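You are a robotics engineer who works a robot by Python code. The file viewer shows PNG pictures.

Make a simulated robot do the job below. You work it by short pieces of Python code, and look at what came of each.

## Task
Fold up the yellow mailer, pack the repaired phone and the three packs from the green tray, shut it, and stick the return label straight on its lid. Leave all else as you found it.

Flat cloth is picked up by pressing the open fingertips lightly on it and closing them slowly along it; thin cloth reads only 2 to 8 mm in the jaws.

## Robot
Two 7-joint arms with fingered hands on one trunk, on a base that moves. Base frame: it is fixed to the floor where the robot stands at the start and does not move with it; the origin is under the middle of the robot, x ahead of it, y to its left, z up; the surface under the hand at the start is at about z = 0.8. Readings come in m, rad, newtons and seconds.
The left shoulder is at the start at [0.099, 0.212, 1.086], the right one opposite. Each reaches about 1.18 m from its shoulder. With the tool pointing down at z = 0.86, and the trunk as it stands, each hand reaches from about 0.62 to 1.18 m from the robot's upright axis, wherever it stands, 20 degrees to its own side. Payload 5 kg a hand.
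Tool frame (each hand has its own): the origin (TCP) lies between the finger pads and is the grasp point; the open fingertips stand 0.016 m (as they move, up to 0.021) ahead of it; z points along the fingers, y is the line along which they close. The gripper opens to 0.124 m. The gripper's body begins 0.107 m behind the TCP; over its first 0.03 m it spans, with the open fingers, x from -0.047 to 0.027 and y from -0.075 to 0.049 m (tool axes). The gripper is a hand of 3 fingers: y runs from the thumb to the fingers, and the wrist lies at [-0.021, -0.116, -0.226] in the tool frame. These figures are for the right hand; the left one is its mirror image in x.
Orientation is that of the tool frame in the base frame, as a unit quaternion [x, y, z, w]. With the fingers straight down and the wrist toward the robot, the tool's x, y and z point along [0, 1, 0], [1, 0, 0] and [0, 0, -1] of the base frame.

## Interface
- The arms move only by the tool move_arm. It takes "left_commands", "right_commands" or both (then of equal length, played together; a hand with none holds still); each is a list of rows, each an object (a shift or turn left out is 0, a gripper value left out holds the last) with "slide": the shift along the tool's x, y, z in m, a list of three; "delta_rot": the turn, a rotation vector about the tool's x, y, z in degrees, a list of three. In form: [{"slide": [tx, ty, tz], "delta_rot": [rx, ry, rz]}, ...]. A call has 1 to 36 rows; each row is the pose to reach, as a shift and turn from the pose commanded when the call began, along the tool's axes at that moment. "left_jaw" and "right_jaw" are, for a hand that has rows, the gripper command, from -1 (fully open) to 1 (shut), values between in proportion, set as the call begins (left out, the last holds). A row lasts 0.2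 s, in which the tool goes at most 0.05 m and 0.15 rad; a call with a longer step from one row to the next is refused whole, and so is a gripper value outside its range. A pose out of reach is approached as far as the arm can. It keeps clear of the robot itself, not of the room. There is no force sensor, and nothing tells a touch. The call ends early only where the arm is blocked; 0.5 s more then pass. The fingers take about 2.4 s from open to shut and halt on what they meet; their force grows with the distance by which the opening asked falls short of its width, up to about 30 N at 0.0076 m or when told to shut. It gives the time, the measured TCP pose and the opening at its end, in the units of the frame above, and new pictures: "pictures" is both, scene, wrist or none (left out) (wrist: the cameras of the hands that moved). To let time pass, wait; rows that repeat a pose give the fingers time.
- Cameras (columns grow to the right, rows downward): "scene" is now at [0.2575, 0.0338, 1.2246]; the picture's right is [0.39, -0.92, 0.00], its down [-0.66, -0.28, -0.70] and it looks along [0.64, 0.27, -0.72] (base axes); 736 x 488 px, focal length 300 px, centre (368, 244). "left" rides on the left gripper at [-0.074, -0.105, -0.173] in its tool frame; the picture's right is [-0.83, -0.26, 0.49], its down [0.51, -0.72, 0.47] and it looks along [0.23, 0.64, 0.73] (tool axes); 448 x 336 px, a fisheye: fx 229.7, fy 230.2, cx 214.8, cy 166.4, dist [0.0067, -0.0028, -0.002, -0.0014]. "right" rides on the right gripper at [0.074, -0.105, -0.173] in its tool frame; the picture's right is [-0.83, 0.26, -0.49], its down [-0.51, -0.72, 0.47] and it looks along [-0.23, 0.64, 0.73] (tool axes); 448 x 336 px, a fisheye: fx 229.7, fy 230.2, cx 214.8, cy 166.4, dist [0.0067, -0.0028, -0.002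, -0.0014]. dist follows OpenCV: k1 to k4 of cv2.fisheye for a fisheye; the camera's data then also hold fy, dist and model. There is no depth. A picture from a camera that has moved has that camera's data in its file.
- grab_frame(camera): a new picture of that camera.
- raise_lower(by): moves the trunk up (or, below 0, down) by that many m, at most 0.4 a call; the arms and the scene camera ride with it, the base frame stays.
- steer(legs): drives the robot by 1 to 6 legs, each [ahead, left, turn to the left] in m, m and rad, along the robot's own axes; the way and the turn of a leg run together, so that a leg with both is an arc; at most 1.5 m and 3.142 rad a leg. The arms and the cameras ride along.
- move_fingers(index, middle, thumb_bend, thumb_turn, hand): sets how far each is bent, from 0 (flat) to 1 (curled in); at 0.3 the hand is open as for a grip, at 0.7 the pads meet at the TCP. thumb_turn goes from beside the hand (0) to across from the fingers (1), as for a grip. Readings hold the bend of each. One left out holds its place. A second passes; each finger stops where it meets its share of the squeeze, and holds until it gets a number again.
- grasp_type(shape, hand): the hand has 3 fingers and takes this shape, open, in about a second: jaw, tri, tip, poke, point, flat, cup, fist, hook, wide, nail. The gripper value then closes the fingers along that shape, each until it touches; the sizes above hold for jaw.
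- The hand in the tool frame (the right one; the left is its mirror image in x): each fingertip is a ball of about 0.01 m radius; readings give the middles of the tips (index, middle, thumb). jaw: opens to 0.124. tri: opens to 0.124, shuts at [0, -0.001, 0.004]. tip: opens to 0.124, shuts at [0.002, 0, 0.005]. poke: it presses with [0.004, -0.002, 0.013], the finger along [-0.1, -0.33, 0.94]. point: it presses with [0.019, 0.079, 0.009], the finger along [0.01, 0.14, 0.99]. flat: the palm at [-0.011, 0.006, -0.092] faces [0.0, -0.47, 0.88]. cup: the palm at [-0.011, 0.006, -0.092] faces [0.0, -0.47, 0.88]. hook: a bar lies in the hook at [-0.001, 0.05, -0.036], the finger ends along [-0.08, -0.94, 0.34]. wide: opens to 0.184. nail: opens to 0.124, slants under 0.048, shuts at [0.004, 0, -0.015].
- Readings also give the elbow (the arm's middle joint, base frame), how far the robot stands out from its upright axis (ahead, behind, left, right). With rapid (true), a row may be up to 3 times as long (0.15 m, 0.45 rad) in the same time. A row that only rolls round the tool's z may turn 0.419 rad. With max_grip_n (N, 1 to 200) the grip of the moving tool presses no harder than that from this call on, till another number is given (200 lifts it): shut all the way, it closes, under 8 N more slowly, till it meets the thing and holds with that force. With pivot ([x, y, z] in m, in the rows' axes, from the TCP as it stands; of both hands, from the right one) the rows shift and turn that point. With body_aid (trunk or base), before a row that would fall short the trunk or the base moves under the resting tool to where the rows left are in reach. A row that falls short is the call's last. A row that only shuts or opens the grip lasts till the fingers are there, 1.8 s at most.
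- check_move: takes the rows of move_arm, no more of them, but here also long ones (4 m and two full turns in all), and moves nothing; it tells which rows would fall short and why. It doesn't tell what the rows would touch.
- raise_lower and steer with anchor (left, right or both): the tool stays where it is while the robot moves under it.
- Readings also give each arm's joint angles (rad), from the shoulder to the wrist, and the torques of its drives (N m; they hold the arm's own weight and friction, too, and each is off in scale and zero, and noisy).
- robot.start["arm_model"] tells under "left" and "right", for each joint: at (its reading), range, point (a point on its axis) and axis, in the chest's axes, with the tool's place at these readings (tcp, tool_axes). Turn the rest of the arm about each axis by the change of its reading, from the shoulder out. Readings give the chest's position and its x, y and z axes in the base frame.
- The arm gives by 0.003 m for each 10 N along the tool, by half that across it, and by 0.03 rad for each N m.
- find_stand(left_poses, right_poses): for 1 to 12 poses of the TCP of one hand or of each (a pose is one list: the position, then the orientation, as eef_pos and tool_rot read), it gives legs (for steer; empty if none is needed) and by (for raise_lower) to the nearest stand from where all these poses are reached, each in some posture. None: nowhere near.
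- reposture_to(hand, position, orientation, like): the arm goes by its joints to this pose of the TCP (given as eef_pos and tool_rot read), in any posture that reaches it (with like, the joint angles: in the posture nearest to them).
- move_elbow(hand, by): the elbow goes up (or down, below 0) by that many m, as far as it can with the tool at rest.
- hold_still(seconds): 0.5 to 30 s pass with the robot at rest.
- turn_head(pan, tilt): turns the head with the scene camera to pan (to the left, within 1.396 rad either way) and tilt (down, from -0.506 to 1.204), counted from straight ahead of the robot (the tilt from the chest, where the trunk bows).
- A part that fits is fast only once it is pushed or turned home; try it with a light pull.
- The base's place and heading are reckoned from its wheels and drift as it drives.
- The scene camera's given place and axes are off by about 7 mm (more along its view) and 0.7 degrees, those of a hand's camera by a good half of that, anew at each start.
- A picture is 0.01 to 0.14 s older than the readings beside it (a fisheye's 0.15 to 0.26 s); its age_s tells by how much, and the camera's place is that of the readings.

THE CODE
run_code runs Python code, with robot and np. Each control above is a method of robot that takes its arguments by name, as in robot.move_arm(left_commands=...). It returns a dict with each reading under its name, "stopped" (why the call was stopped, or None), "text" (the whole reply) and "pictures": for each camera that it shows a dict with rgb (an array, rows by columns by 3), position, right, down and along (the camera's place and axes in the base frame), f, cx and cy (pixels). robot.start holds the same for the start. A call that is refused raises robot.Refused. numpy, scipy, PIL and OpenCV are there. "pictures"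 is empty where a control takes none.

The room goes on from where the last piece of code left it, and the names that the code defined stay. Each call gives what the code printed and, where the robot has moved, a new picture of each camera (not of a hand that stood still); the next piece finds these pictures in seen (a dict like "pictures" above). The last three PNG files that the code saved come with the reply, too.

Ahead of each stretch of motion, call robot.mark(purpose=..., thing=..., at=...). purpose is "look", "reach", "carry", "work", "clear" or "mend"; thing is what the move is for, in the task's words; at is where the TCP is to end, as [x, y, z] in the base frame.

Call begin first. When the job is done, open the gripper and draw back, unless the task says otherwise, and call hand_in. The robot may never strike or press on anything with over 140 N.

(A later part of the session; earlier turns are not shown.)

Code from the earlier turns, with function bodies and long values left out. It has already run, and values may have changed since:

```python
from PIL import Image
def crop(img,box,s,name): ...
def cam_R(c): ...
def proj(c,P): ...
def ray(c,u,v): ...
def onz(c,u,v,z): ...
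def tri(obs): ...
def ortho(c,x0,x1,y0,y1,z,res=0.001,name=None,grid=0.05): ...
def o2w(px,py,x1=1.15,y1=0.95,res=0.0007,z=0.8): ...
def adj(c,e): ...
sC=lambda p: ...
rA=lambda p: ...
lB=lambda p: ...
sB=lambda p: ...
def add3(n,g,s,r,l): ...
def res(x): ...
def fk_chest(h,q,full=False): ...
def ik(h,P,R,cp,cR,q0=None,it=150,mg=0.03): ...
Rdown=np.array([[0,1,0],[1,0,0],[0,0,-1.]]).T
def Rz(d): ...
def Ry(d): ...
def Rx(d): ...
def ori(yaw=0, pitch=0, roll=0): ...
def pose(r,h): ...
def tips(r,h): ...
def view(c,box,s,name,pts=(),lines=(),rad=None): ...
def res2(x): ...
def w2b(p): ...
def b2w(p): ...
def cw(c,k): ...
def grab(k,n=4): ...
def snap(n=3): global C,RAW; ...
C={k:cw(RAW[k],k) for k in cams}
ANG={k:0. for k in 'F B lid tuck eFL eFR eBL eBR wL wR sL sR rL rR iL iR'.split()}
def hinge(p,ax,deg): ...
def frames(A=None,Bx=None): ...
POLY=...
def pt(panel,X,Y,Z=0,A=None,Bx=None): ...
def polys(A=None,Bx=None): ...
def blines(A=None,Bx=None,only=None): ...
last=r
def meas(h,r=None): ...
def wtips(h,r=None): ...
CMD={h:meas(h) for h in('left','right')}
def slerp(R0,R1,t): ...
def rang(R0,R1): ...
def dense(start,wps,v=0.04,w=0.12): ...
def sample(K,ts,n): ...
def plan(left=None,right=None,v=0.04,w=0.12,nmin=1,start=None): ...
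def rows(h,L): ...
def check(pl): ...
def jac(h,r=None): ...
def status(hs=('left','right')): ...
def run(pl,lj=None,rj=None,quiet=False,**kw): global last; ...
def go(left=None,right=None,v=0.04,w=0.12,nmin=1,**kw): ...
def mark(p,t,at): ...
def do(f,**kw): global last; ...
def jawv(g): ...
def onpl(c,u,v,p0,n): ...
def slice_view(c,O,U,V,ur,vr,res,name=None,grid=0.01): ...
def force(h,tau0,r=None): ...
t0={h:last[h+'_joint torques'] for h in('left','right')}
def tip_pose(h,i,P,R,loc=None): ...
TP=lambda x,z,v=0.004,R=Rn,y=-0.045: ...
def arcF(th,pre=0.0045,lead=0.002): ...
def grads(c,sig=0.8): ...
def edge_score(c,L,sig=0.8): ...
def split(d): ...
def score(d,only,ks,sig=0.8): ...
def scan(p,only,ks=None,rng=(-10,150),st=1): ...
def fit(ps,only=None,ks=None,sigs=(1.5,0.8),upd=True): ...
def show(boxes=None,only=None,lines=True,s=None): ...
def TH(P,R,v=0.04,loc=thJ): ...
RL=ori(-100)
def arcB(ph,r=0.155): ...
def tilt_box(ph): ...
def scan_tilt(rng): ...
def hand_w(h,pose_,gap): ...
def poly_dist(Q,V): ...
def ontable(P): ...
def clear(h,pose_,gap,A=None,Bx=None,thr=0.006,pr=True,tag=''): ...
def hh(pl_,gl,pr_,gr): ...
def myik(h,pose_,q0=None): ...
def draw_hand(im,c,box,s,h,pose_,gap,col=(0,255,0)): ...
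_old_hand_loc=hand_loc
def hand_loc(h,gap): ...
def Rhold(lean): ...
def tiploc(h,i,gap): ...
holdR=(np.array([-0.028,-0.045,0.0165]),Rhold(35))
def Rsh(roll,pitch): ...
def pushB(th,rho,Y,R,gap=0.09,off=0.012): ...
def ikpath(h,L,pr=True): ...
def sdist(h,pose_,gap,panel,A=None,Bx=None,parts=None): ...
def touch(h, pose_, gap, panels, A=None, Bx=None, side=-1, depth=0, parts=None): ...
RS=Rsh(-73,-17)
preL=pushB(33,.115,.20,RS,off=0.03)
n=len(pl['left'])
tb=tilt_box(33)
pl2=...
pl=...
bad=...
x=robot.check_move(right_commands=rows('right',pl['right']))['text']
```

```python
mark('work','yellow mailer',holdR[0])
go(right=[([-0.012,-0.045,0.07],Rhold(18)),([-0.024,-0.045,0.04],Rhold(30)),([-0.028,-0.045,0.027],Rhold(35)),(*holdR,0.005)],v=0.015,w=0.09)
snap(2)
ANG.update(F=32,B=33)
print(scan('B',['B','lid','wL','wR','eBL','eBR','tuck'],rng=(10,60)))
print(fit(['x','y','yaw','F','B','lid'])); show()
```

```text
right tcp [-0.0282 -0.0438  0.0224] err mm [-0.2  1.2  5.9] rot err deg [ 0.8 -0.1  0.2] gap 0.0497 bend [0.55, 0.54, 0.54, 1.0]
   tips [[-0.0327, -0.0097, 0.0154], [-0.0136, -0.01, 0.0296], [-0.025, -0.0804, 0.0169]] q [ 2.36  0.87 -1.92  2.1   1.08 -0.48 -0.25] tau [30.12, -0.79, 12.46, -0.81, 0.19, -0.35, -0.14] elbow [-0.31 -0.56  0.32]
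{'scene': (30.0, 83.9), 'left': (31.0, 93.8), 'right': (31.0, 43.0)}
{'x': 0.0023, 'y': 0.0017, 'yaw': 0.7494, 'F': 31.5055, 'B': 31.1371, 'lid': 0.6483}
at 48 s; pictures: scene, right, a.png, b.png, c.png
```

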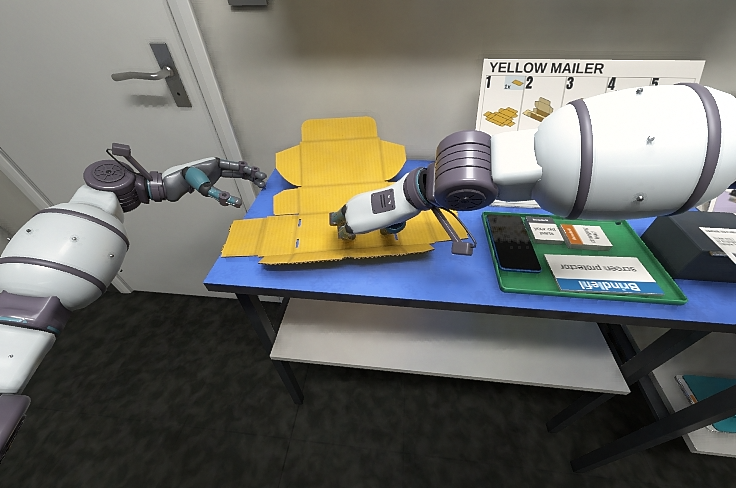

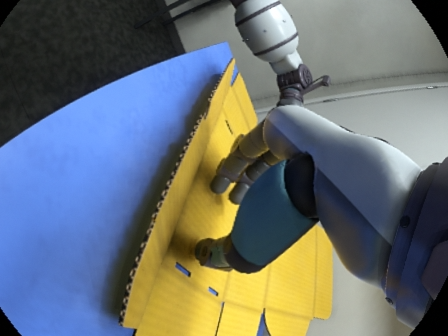

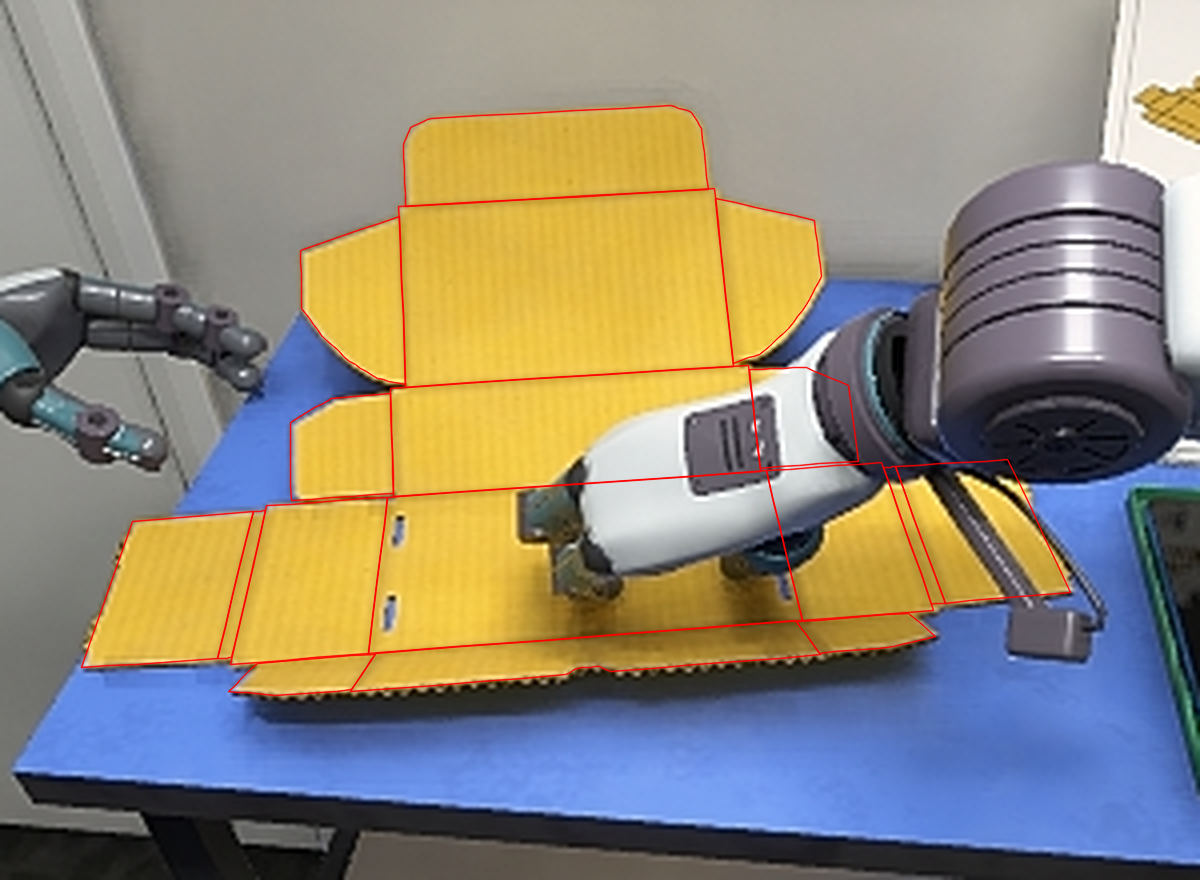

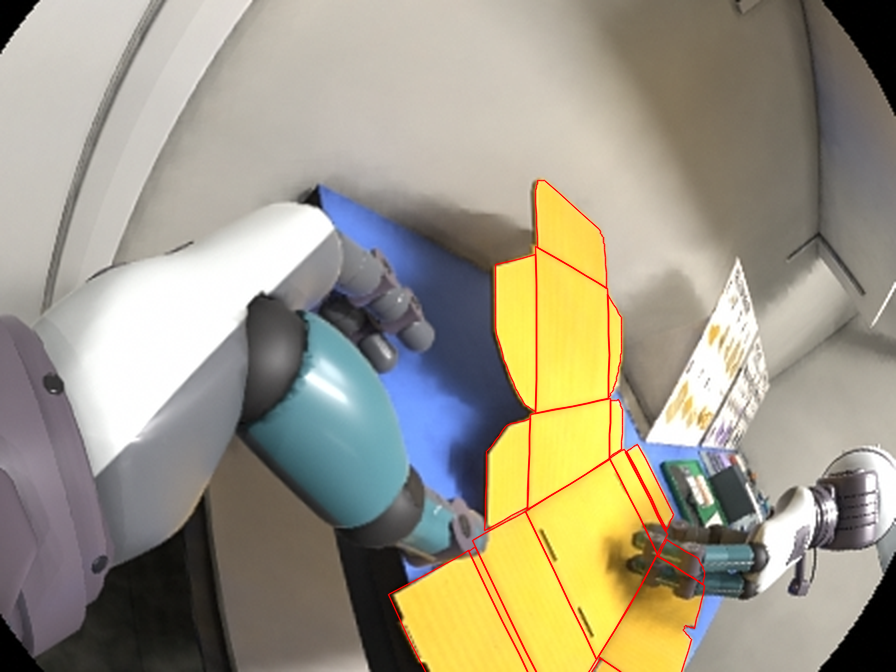

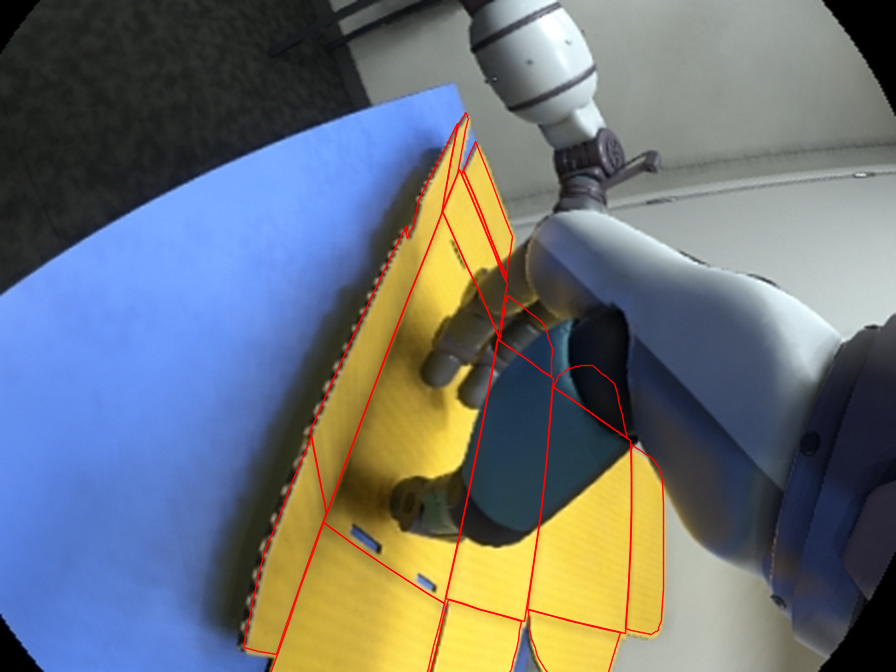

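```python
def wpB(th,rho,Y,pan=('B','lid')):
    return touch('left',pushB(th,rho,Y,RS),0.09,pan,{'B':th},parts=['ix3','md3','ix2','md2'])
W=[pushB(31,.12,.13,RS,off=0.024),wpB(38,.105,.09),wpB(50,.085,.08),wpB(65,.072,.078),wpB(80,.066,.078),wpB(95,.066,.078),wpB(110,.066,.078),wpB(120,.066,.078),wpB(130,.066,.078)]
for th,p in zip((31,38,50,65,80,95,110,120,130),W): clear('left',p,0.09,{'B':th},tag=(th,p[0].round(3)))
pl=plan(left=W,v=0.022); check(pl)
mark('work','yellow mailer',W[-1][0])
t0['left']=last['left_joint torques']
run(pl)
snap(2); ANG.update(B=128)
print(scan('B',['B','eBL','eBR'],rng=(100,140)),scan('B',['lid','wL','wR','tuck'],rng=(100,140)))
print(fit(['B','lid'],only=['B','lid','wL','wR','eBL','eBR','tuck'])); show({'scene':(150,40,500,300)})
```

```text
(31, array([0.128, 0.152, 0.043])) left []
(38, array([0.102, 0.112, 0.057])) left ['ix3-lid(out) 0', 'ix1-wL(out) -12']
(50, array([0.076, 0.102, 0.059])) left ['ix3-lid(out) -0', 'ix1-wL(out) -8']
(65, array([0.053, 0.1  , 0.062])) left ['ix3-B(out) 1', 'ix3-lid(out) -0', 'ix1-wL(out) -0']
(80, array([0.035, 0.1  , 0.065])) left ['ix3-B(out) -0', 'ix3-lid(out) 0']
(95, array([0.02 , 0.1  , 0.068])) left ['md3-B(out) -0', 'ix3-lid(out) 2']
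(110, array([0.008, 0.1  , 0.07 ])) left ['md3-B(out) -0']
(120, array([-0.001,  0.1  ,  0.07 ])) left ['md3-B(out) -0']
(130, array([-0.01 ,  0.101,  0.069])) left ['md3-B(out) -0']
every row is in reach
left fingertips at the last pose, as now bent (base frame): [[0.655, 0.618, 0.871], [0.652, 0.625, 0.847], [0.544, 0.608, 0.872]]
left tcp [-0.0099  0.0988  0.0692] err mm [ 0.  -1.7  0.4] rot err deg [ 0.2 -0.3  0.4] gap 0.0917 bend [0.42, 0.38, 0.41, 0.99]
   tips [[0.0395, 0.0771, 0.0709], [0.0457, 0.083, 0.0479], [-0.065, 0.111, 0.0724]] q [ 1.19  0.76 -0.48  1.78  1.83 -0.92  0.59] tau [24.87, 17.32, 16.04, 16.78, 1.97, 0.25, 0.04] elbow [-0.44  0.52 -0.  ]
{'scene': (122.0, 7.7), 'left': (126.0, 24.0), 'right': (107.0, 8.6)} {'scene': (117.0, 64.2), 'left': (117.0, 86.2), 'right': (112.0, 29.9)}
{'B': 126.1399, 'lid': 10.9253}
at 51 s; pictures: scene, left, a.png, b.png, c.png
```

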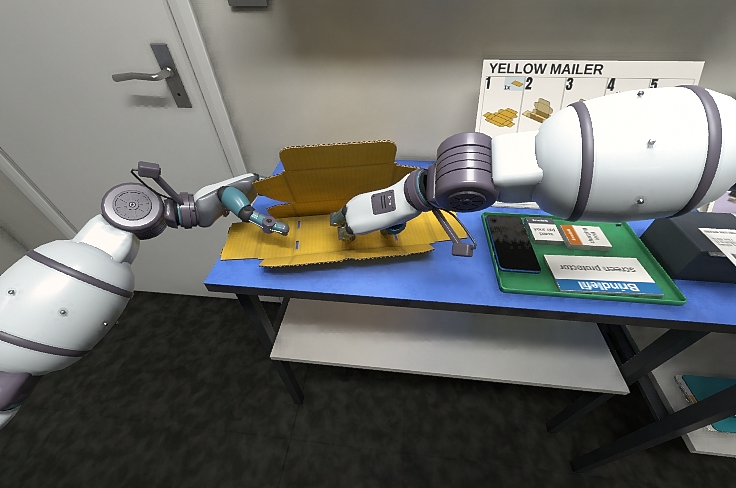

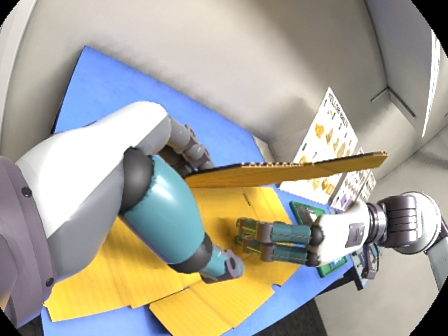

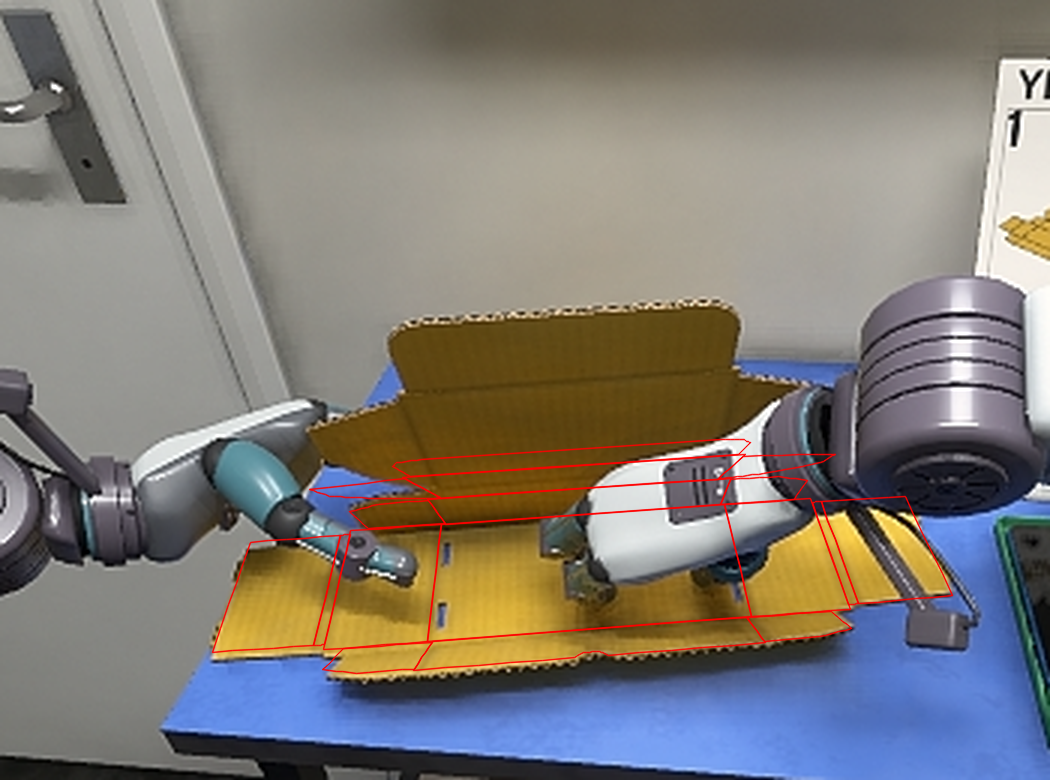

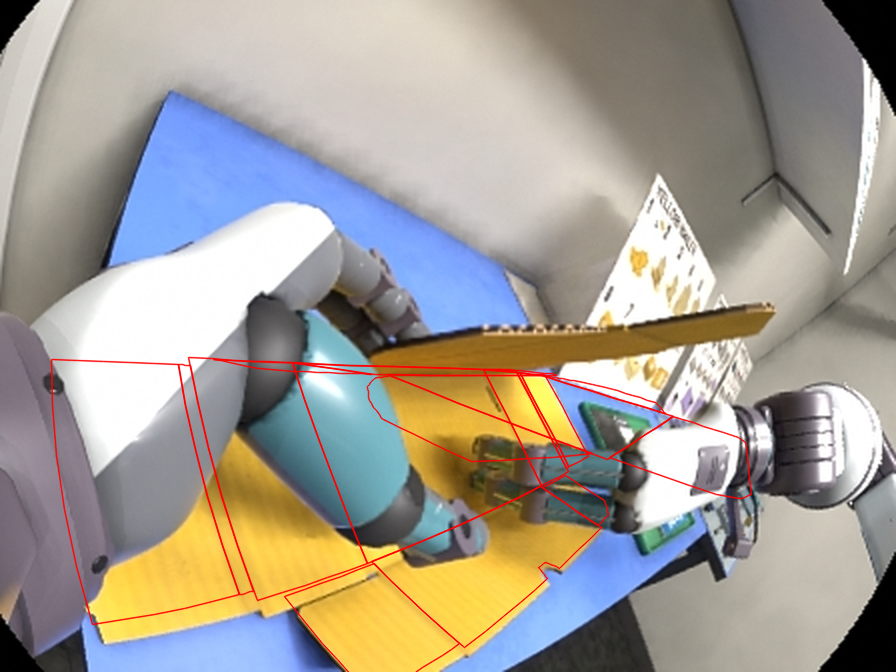

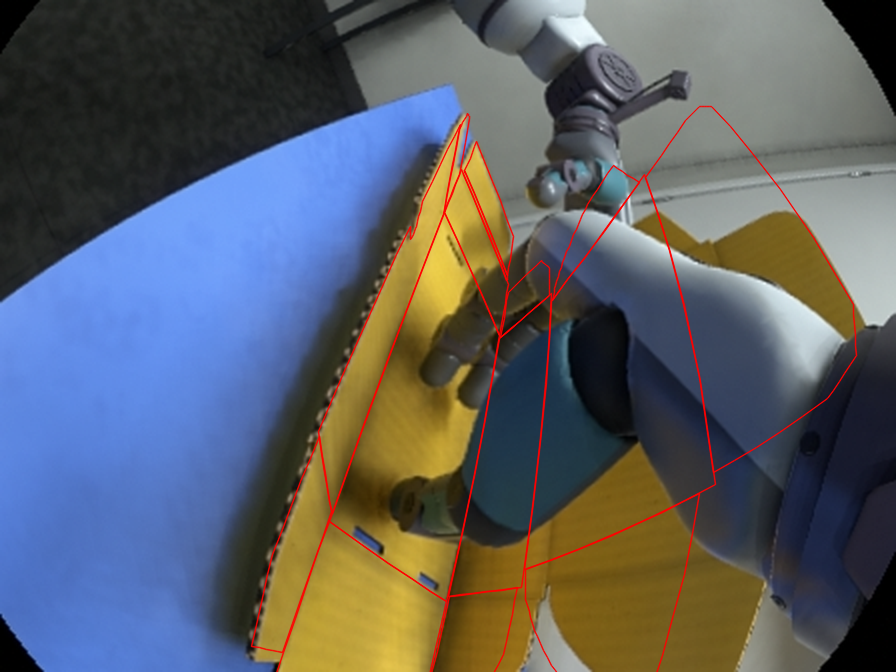

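```python
ANG.update(B=117,lid=0); print(fit(['x','y','yaw','B']))
LID=['B','lid','wL','wR','eBL','eBR','tuck']
p=CMD['left'][0]
go(left=[(p+[-0.016,0,-0.004],None,0.006)],nmin=4)
snap(2); print(scan('B',['lid','wL','wR','tuck'],rng=(100,145)))
a=view(C['left'],(100,60,448,336),3,'a.png')
mark('clear','yellow mailer',[0.06,0.11,0.065])
go(left=[([0.01,0.1,0.07],None),([0.06,0.11,0.065],None)],v=0.02)
snap(2); print(scan('B',['lid','wL','wR','tuck'],rng=(30,145)))
view(C['scene'],(150,40,500,300),3,'b.png');
```

```text
{'x': -0.0014, 'y': 0.0001, 'yaw': 1.8161, 'B': 116.4062}
left tcp [-0.0251  0.1002  0.0673] err mm [ 0.8 -0.3  2.5] rot err deg [ 0.  -0.7  0.6] gap 0.0896 bend [0.41, 0.41, 0.41, 0.99]
   tips [[0.0249, 0.0783, 0.0707], [0.0266, 0.0856, 0.0477], [-0.0802, 0.1122, 0.07]] q [ 1.15  0.78 -0.46  1.82  1.83 -0.9   0.59] tau [20.95, 18.84, 13.96, 16.5, 1.66, -0.41, -0.06] elbow [-0.45  0.53 -0.  ]
{'scene': (129.0, 83.2), 'left': (124.0, 59.5), 'right': (144.0, 30.1)}
left tcp [0.0588 0.1086 0.0645] err mm [-1.2 -1.4 -0.5] rot err deg [ 0.  -0.  -0.1] gap 0.0888 bend [0.41, 0.41, 0.41, 0.99]
   tips [[0.1104, 0.086, 0.0673], [0.1091, 0.0933, 0.0426], [0.0039, 0.1213, 0.0679]] q [ 1.31  0.66 -0.5   1.55  1.86 -1.    0.49] tau [29.1, 15.45, 16.34, 14.14, 1.55, 1.08, 0.13] elbow [-0.39  0.49  0.  ]
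{'scene': (60.0, 41.8), 'left': (125.0, 69.7), 'right': (144.0, 44.4)}
at 54 s; pictures: scene, left, a.png, b.png
```

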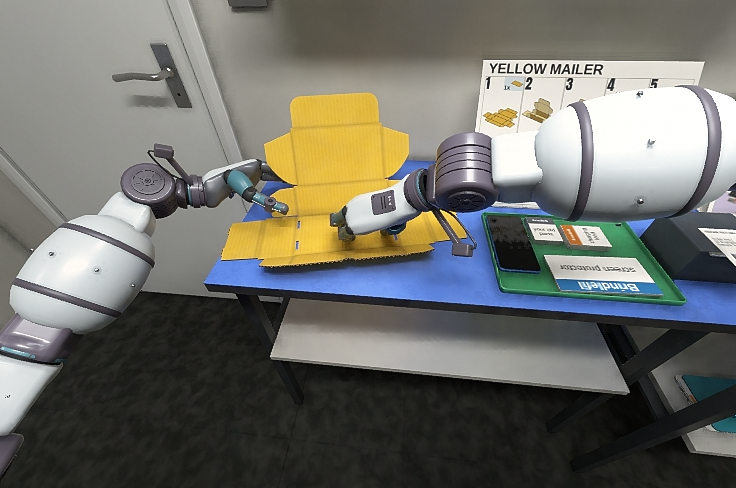

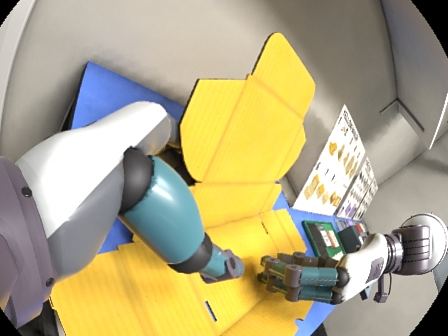

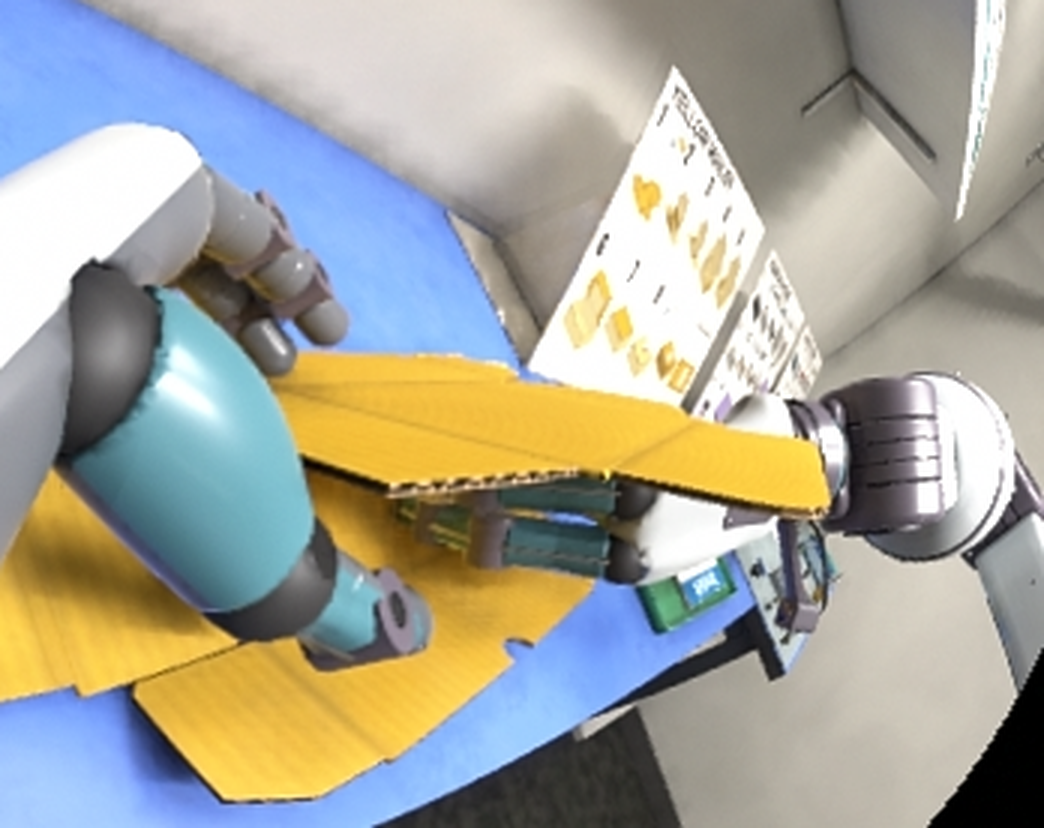

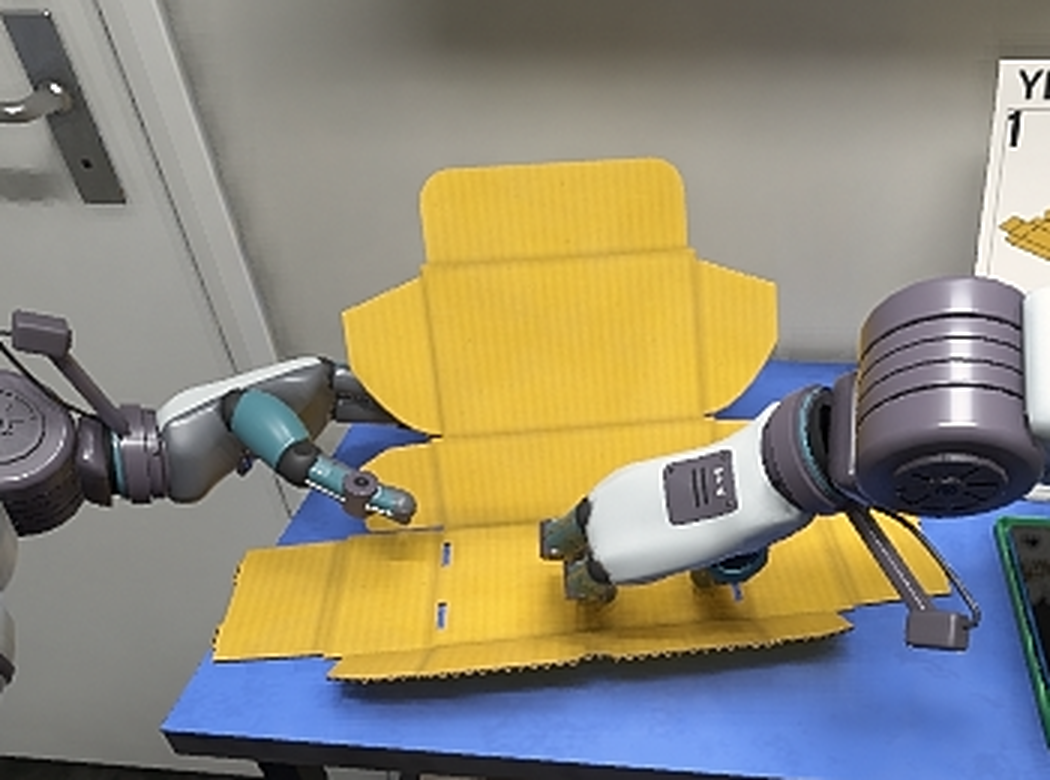

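```python
ANG.update(B=60,lid=0); print(fit(['x','y','yaw','B','lid','tuck','F']))
clear('left',meas('left'),0.09,thr=0.01)
mark('clear','yellow mailer',[0.085,0.2,0.06])
go(left=[([0.078,0.13,0.058],None),([0.085,0.2,0.06],None)],v=0.03)
snap(2); print(scan('B',['lid','wL','wR','tuck'],rng=(20,80)))
ANG['B']=scan('B',['lid','wL','wR','tuck'],['scene'],rng=(20,80))['scene'][0]
print(fit(['x','y','yaw','B','lid','tuck','F'])); show({'scene':(150,40,500,300)})
```

```text
{'x': 0.0004, 'y': 0.0033, 'yaw': 1.8862, 'B': 59.7321, 'lid': 1.203, 'tuck': 2.0299, 'F': 31.3067}
 left ['ix3-B(out) 6', 'ix3-lid(out) 0', 'ix1-wL(out) -1']
left tcp [0.0852 0.1966 0.0586] err mm [ 0.2 -3.4 -1.4] rot err deg [ 0.1 -0.1  0. ] gap 0.0889 bend [0.41, 0.41, 0.41, 0.99]
   tips [[0.1368, 0.1741, 0.0615], [0.1355, 0.1814, 0.0368], [0.0302, 0.2092, 0.0619]] q [ 1.34  0.69 -0.44  1.38  1.95 -1.13  0.34] tau [29.58, 17.7, 15.45, 15.21, 1.69, 0.8, 0.11] elbow [-0.39  0.5   0.02]
{'scene': (59.0, 52.5), 'left': (59.0, 70.0), 'right': (54.0, 11.8)}
{'x': 0.0009, 'y': 0.003, 'yaw': 1.9048, 'B': 59.5255, 'lid': 0.258, 'tuck': 3.959, 'F': 31.2792}
at 56 s; pictures: scene, left, a.png, b.png, c.png
```

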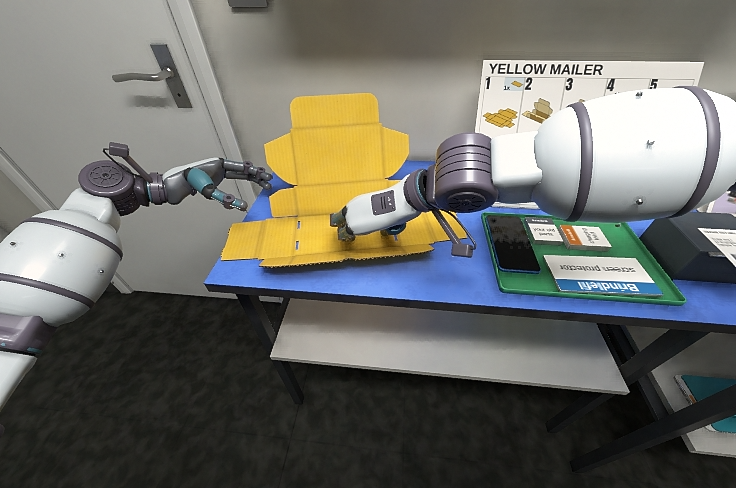

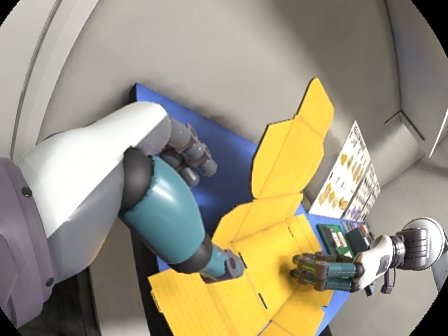

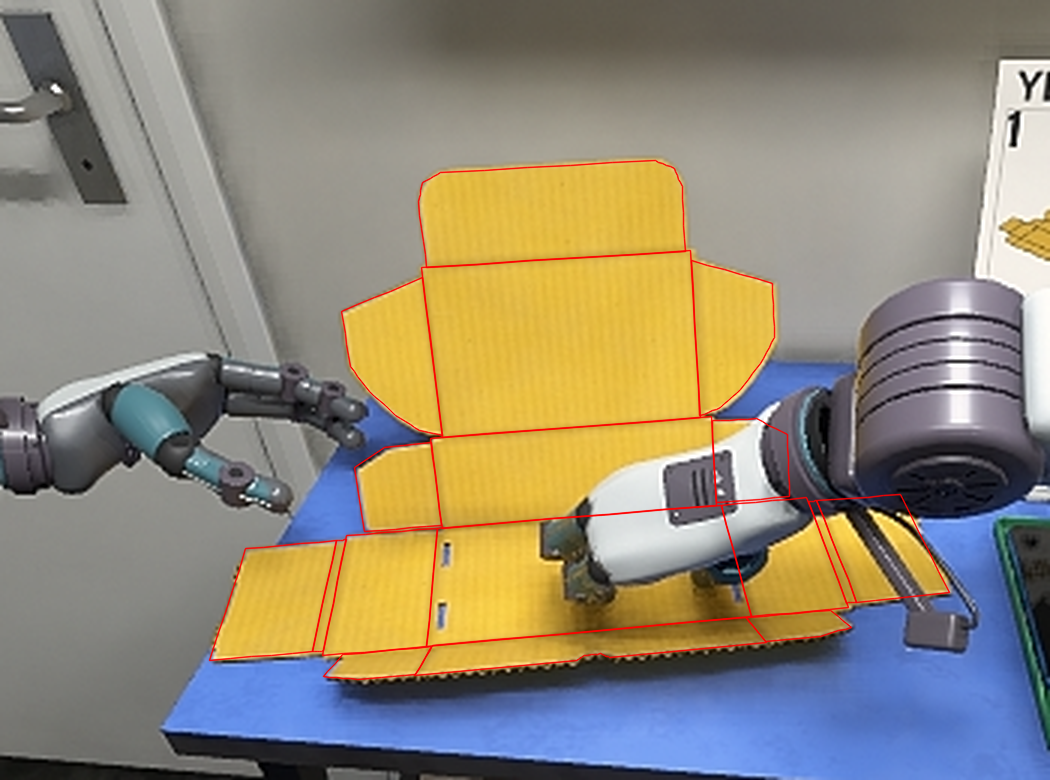

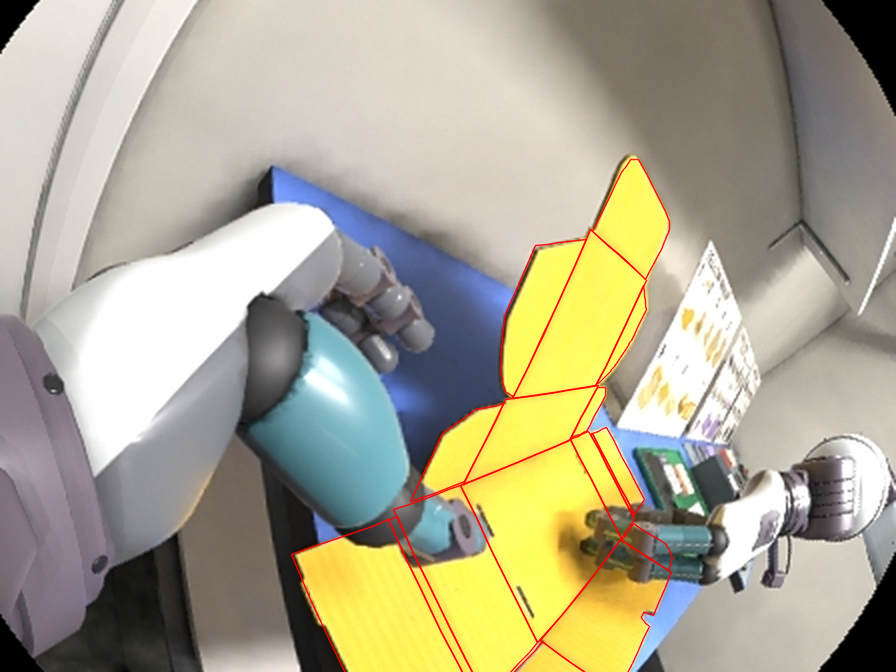

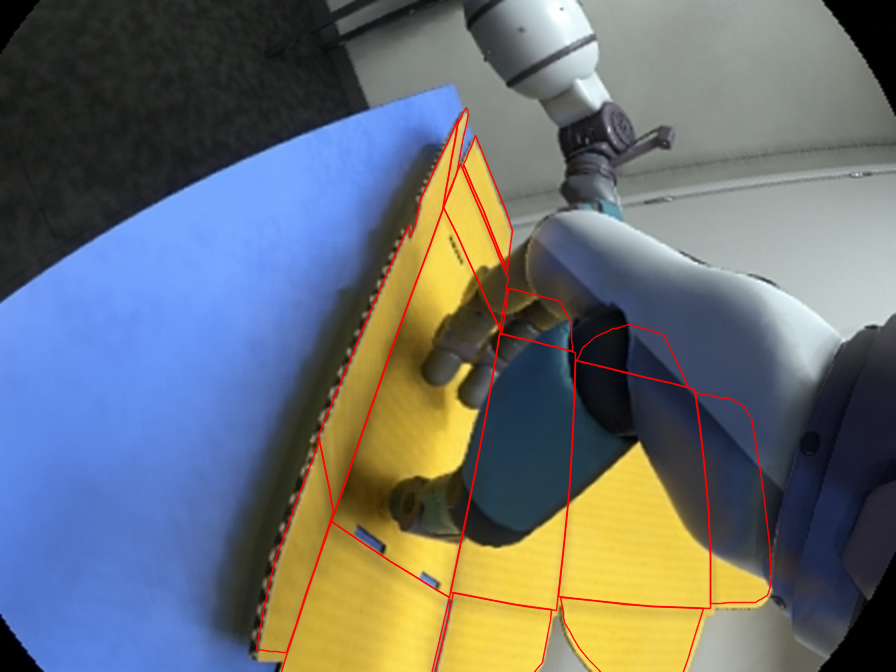

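```python
mark('reach','yellow mailer',[0.065,0.11,0.06])
do('move_fingers',thumb_turn=0.0,thumb_bend=0.2,hand='left')
print(last['left_fingertips'],last['left_bend']); status(['left'])
snap(2)
bx_=(80,110,300,260); im=view(C['scene'],bx_,5,None)
draw_hand(im,C['scene'],bx_,5,'left',meas('left'),0.09); Image.fromarray(im).save('a.png')
```

```text
[[-0.0093, 0.0554, 0.0047], [0.0165, 0.0542, 0.0054], [-0.045, -0.084, -0.0075]] [0.41, 0.41, 0.27, 0.74]
left tcp [0.0851 0.1968 0.0587] err mm [ 0.1 -3.2 -1.3] rot err deg [ 0.1 -0.1  0. ] gap 0.1286 bend [0.41, 0.41, 0.27, 0.74]
   tips [[0.1367, 0.1743, 0.0616], [0.1354, 0.1816, 0.0369], [0.0068, 0.2139, 0.1109]] q [ 1.34  0.69 -0.44  1.38  1.95 -1.13  0.34] tau [29.26, 18.35, 16.75, 15.65, 1.77, 0.86, 0.01] elbow [-0.39  0.5   0.02]
at 57 s; pictures: scene, left, a.png
```

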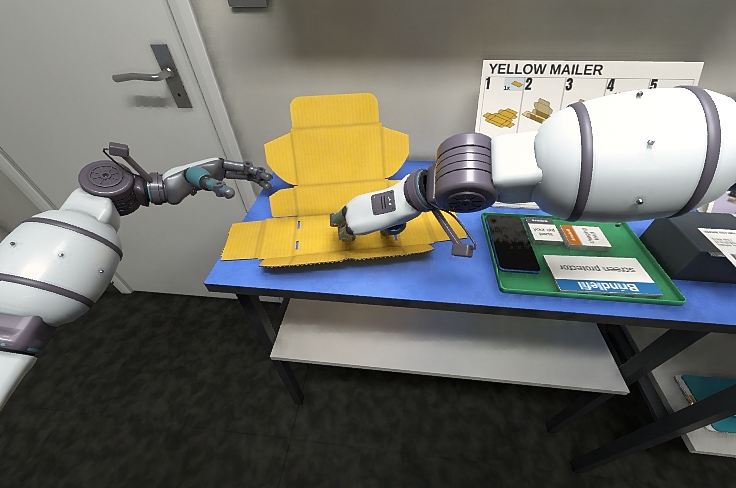

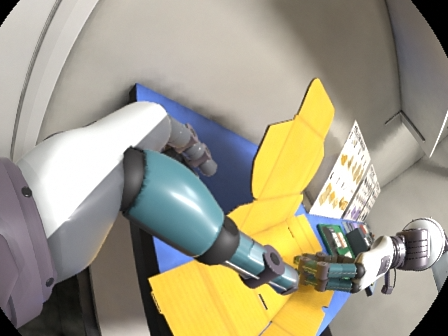

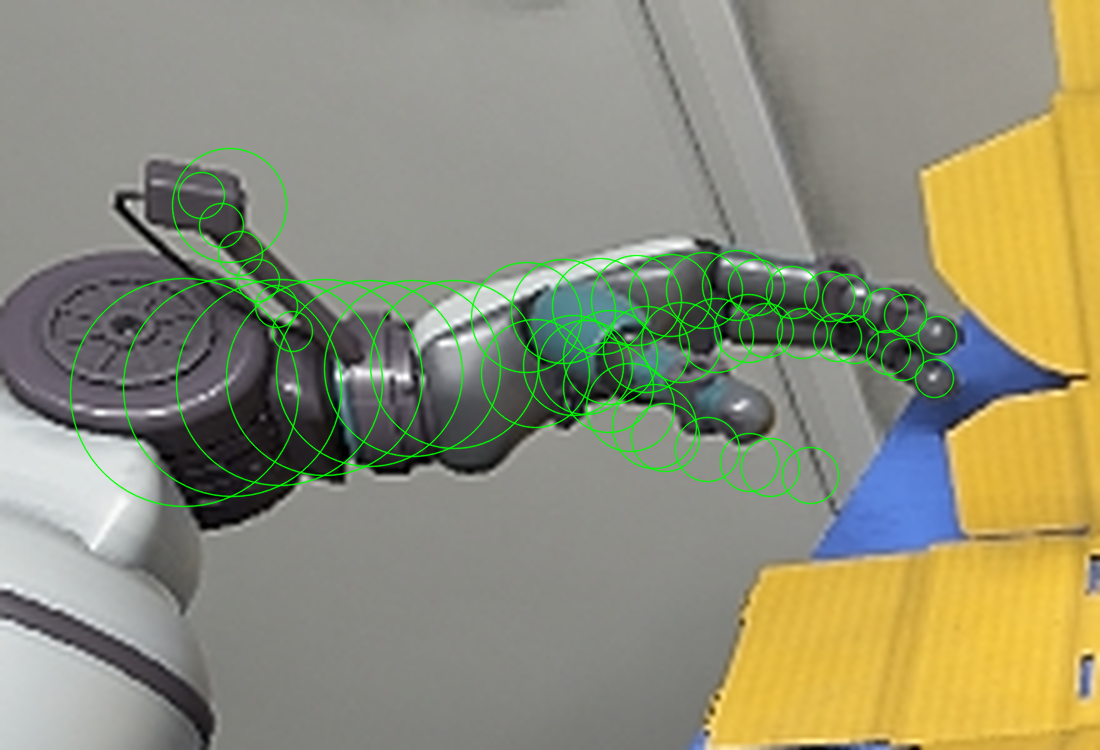

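```python
x=robot.grab_frame(camera='scene'); print(x['text'][:900]); print(x.keys())
```

```text
taken
dict_keys(['stopped', 'text', 'taken', 'pictures'])
at 57 s; pictures: none, as the robot has not moved
```

```python
W=[([0.075,0.125,0.06],None,0.03),wpB(65,.072,.074),wpB(80,.066,.072),wpB(95,.068,.072),wpB(110,.07,.072),wpB(125,.072,.072)]
mark('work','yellow mailer',W[-1][0])
go(left=W,v=0.018)
print(last['left_fingertips'])
snap(2); ANG['B']=scan('B',['lid','wL','wR','tuck'],['scene'],rng=(90,135))['scene'][0]
print(fit(['x','y','yaw','B'])); show({'scene':(100,40,500,300)})
```

```text
left tcp [-0.008   0.0948  0.0737] err mm [2.6 0.2 0.6] rot err deg [ 0.1 -0.2  0.3] gap 0.165 bend [0.41, 0.39, 0.21, 0.21]
   tips [[0.0437, 0.0726, 0.0767], [0.0457, 0.0789, 0.0532], [-0.0424, 0.1415, 0.2192]] q [ 1.2   0.76 -0.49  1.78  1.82 -0.91  0.6 ] tau [24.86, 16.84, 16.64, 14.61, 1.59, 0.64, 0.02] elbow [-0.44  0.52  0.  ]
[[-0.0093, 0.0554, 0.0047], [0.015, 0.0575, 0.005], [-0.1254, -0.0577, -0.074]]
{'x': -0.0002, 'y': -0.0012, 'yaw': 2.2255, 'B': 114.9616}
at 59 s; pictures: scene, left, a.png, b.png, c.png
```

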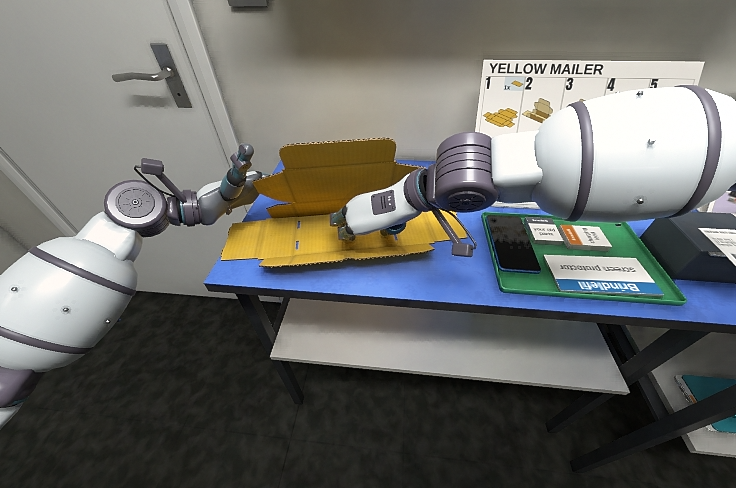

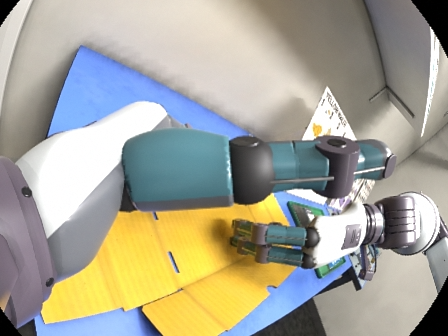

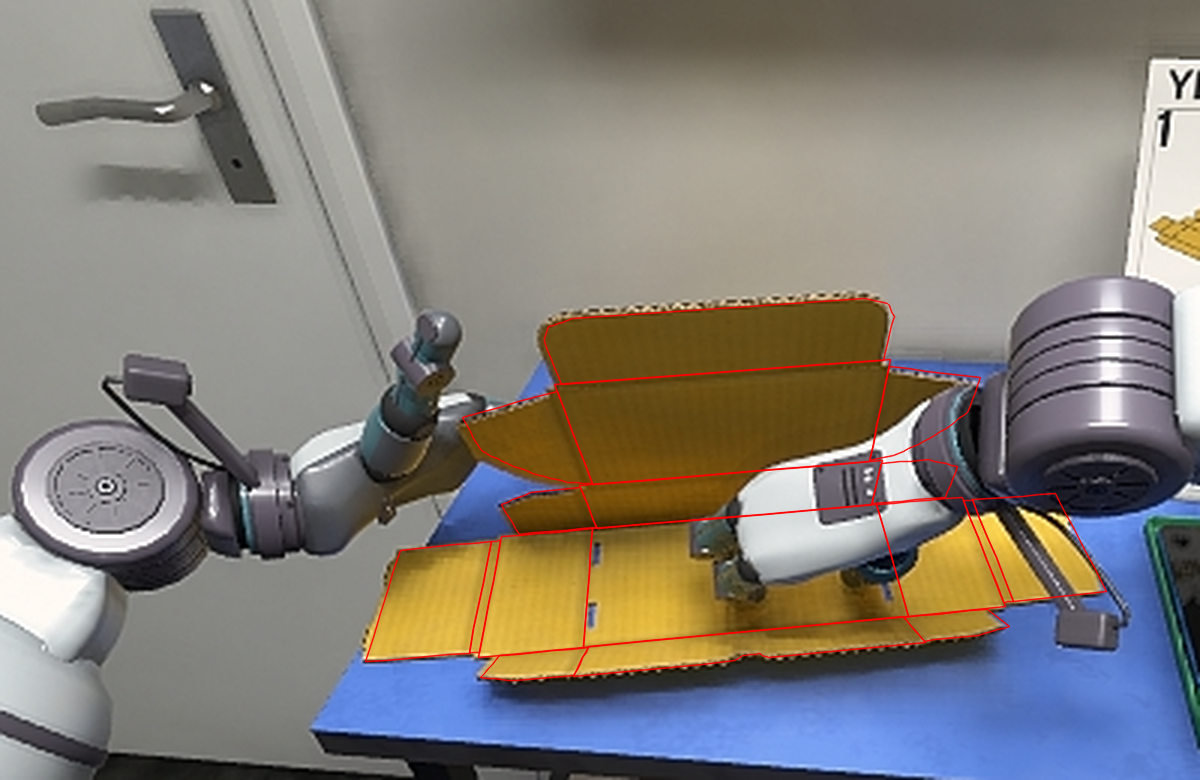

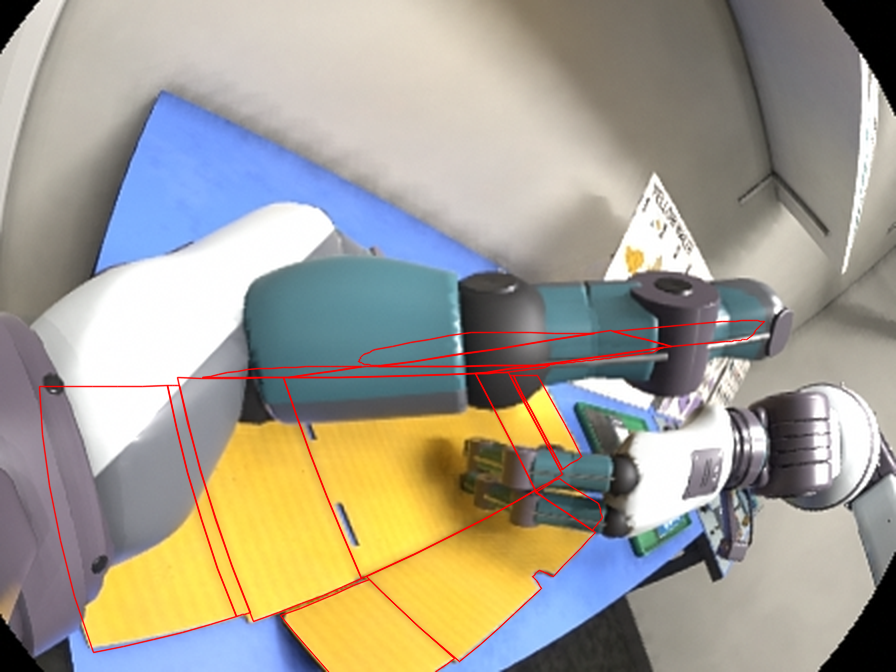

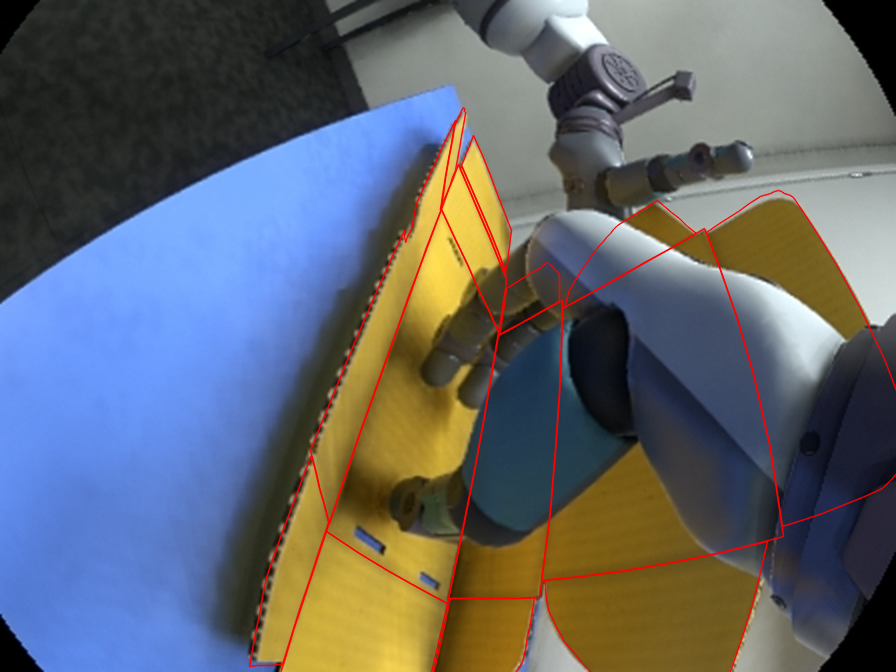

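```python
mdL=np.array([0.0165,0.0542,0.0054])
def wpM(th,R,rho=0.052,off=0.009,Y=0.076,cx=0.058,v=0.012):
    t=np.radians(th); P=np.array([cx+rho*np.cos(t)+off*np.sin(t),Y,0.003+rho*np.sin(t)-off*np.cos(t)]); return (P-R@mdL,R,v)
pa=plan(left=[wpM(131,RS)])
pr=plan(right=[([-0.036,-0.055,0.035],None,0.012),([-0.06,-0.15,0.06],None,0.04),([-0.07,-0.235,0.09],Ry(-35)@ori(75,2),0.04)])
for i,p in enumerate(pr['right']): clear('right',p,0.05,{'B':131},tag=i)
check(pr)
WL=[wpM(142,Rsh(-68,-17)),wpM(155,Rsh(-62,-17)),wpM(167,Rsh(-57,-17)),wpM(177,Rsh(-55,-17),off=0.011,v=0.006)]
for th,p in zip((142,155,167,177),WL): clear('left',p[:2],0.09,{'B':th},tag=th)
run(pa,quiet=True)
mark('clear','yellow mailer',pr['right'][-1][0])
run(pr)
status(['left']); snap(2); ANG['B']=scan('B',['lid','wL','wR','tuck'],['scene'],rng=(90,145))['scene'][0]
print(fit(['x','y','yaw','B'])); show({'scene':(100,40,500,300)})
```

```text
0 right ['palm-lid(in) 3', 'wrist-tuck(in) -10']
1 right ['palm-lid(in) 3', 'palm-tuck(in) -11']
2 right ['palm-tuck(in) -2']
3 right []
4 right []
5 right []
6 right []
every row is in reach
right fingertips at the last pose, as now bent (base frame): [[0.667, 0.321, 0.887], [0.686, 0.323, 0.901], [0.687, 0.254, 0.88]]
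142 left ['md3-B(out) -2', 'th1-wL(in) -9']
155 left ['md3-B(out) -2', 'th3-lid(in) -2', 'th3-wL(in) -12']
167 left ['md3-B(out) -2', 'th3-lid(out) 4', 'th3-wL(out) 3']
177 left ['md3-base(in) 5', 'md3-B(out) -0']
right tcp [-0.0672 -0.2374  0.0887] err mm [ 2.8 -2.4 -1.3] rot err deg [ 0.2 -0.2 -0. ] gap 0.0504 bend [0.54, 0.54, 0.54, 1.0]
   tips [[-0.0637, -0.2023, 0.0868], [-0.0457, -0.2089, 0.1002], [-0.0719, -0.2727, 0.0782]] q [ 2.52  1.35 -1.98  2.24  1.42 -0.46 -0.55] tau [23.72, -7.81, 17.88, -0.24, 0.21, 1.67, 0.07] elbow [-0.51 -0.68  0.31]
left tcp [-0.0172  0.0891  0.0694] err mm [ 2.3 -2.1 -0.7] rot err deg [ 0.1 -0.   0.2] gap 0.1774 bend [0.41, 0.41, 0.25, 0.06]
   tips [[0.0344, 0.0668, 0.0722], [0.0341, 0.0741, 0.0481], [-0.0294, 0.1565, 0.2298]] q [ 1.18  0.76 -0.49  1.8   1.82 -0.9   0.61] tau [25.02, 18.02, 16.98, 14.43, 1.1, 1.2, 0.07] elbow [-0.44  0.52  0.  ]
{'x': 0.0176, 'y': -0.0106, 'yaw': 0.4544, 'B': 147.5295}
at 62 s; pictures: scene, right, left, a.png, b.png, c.png
```

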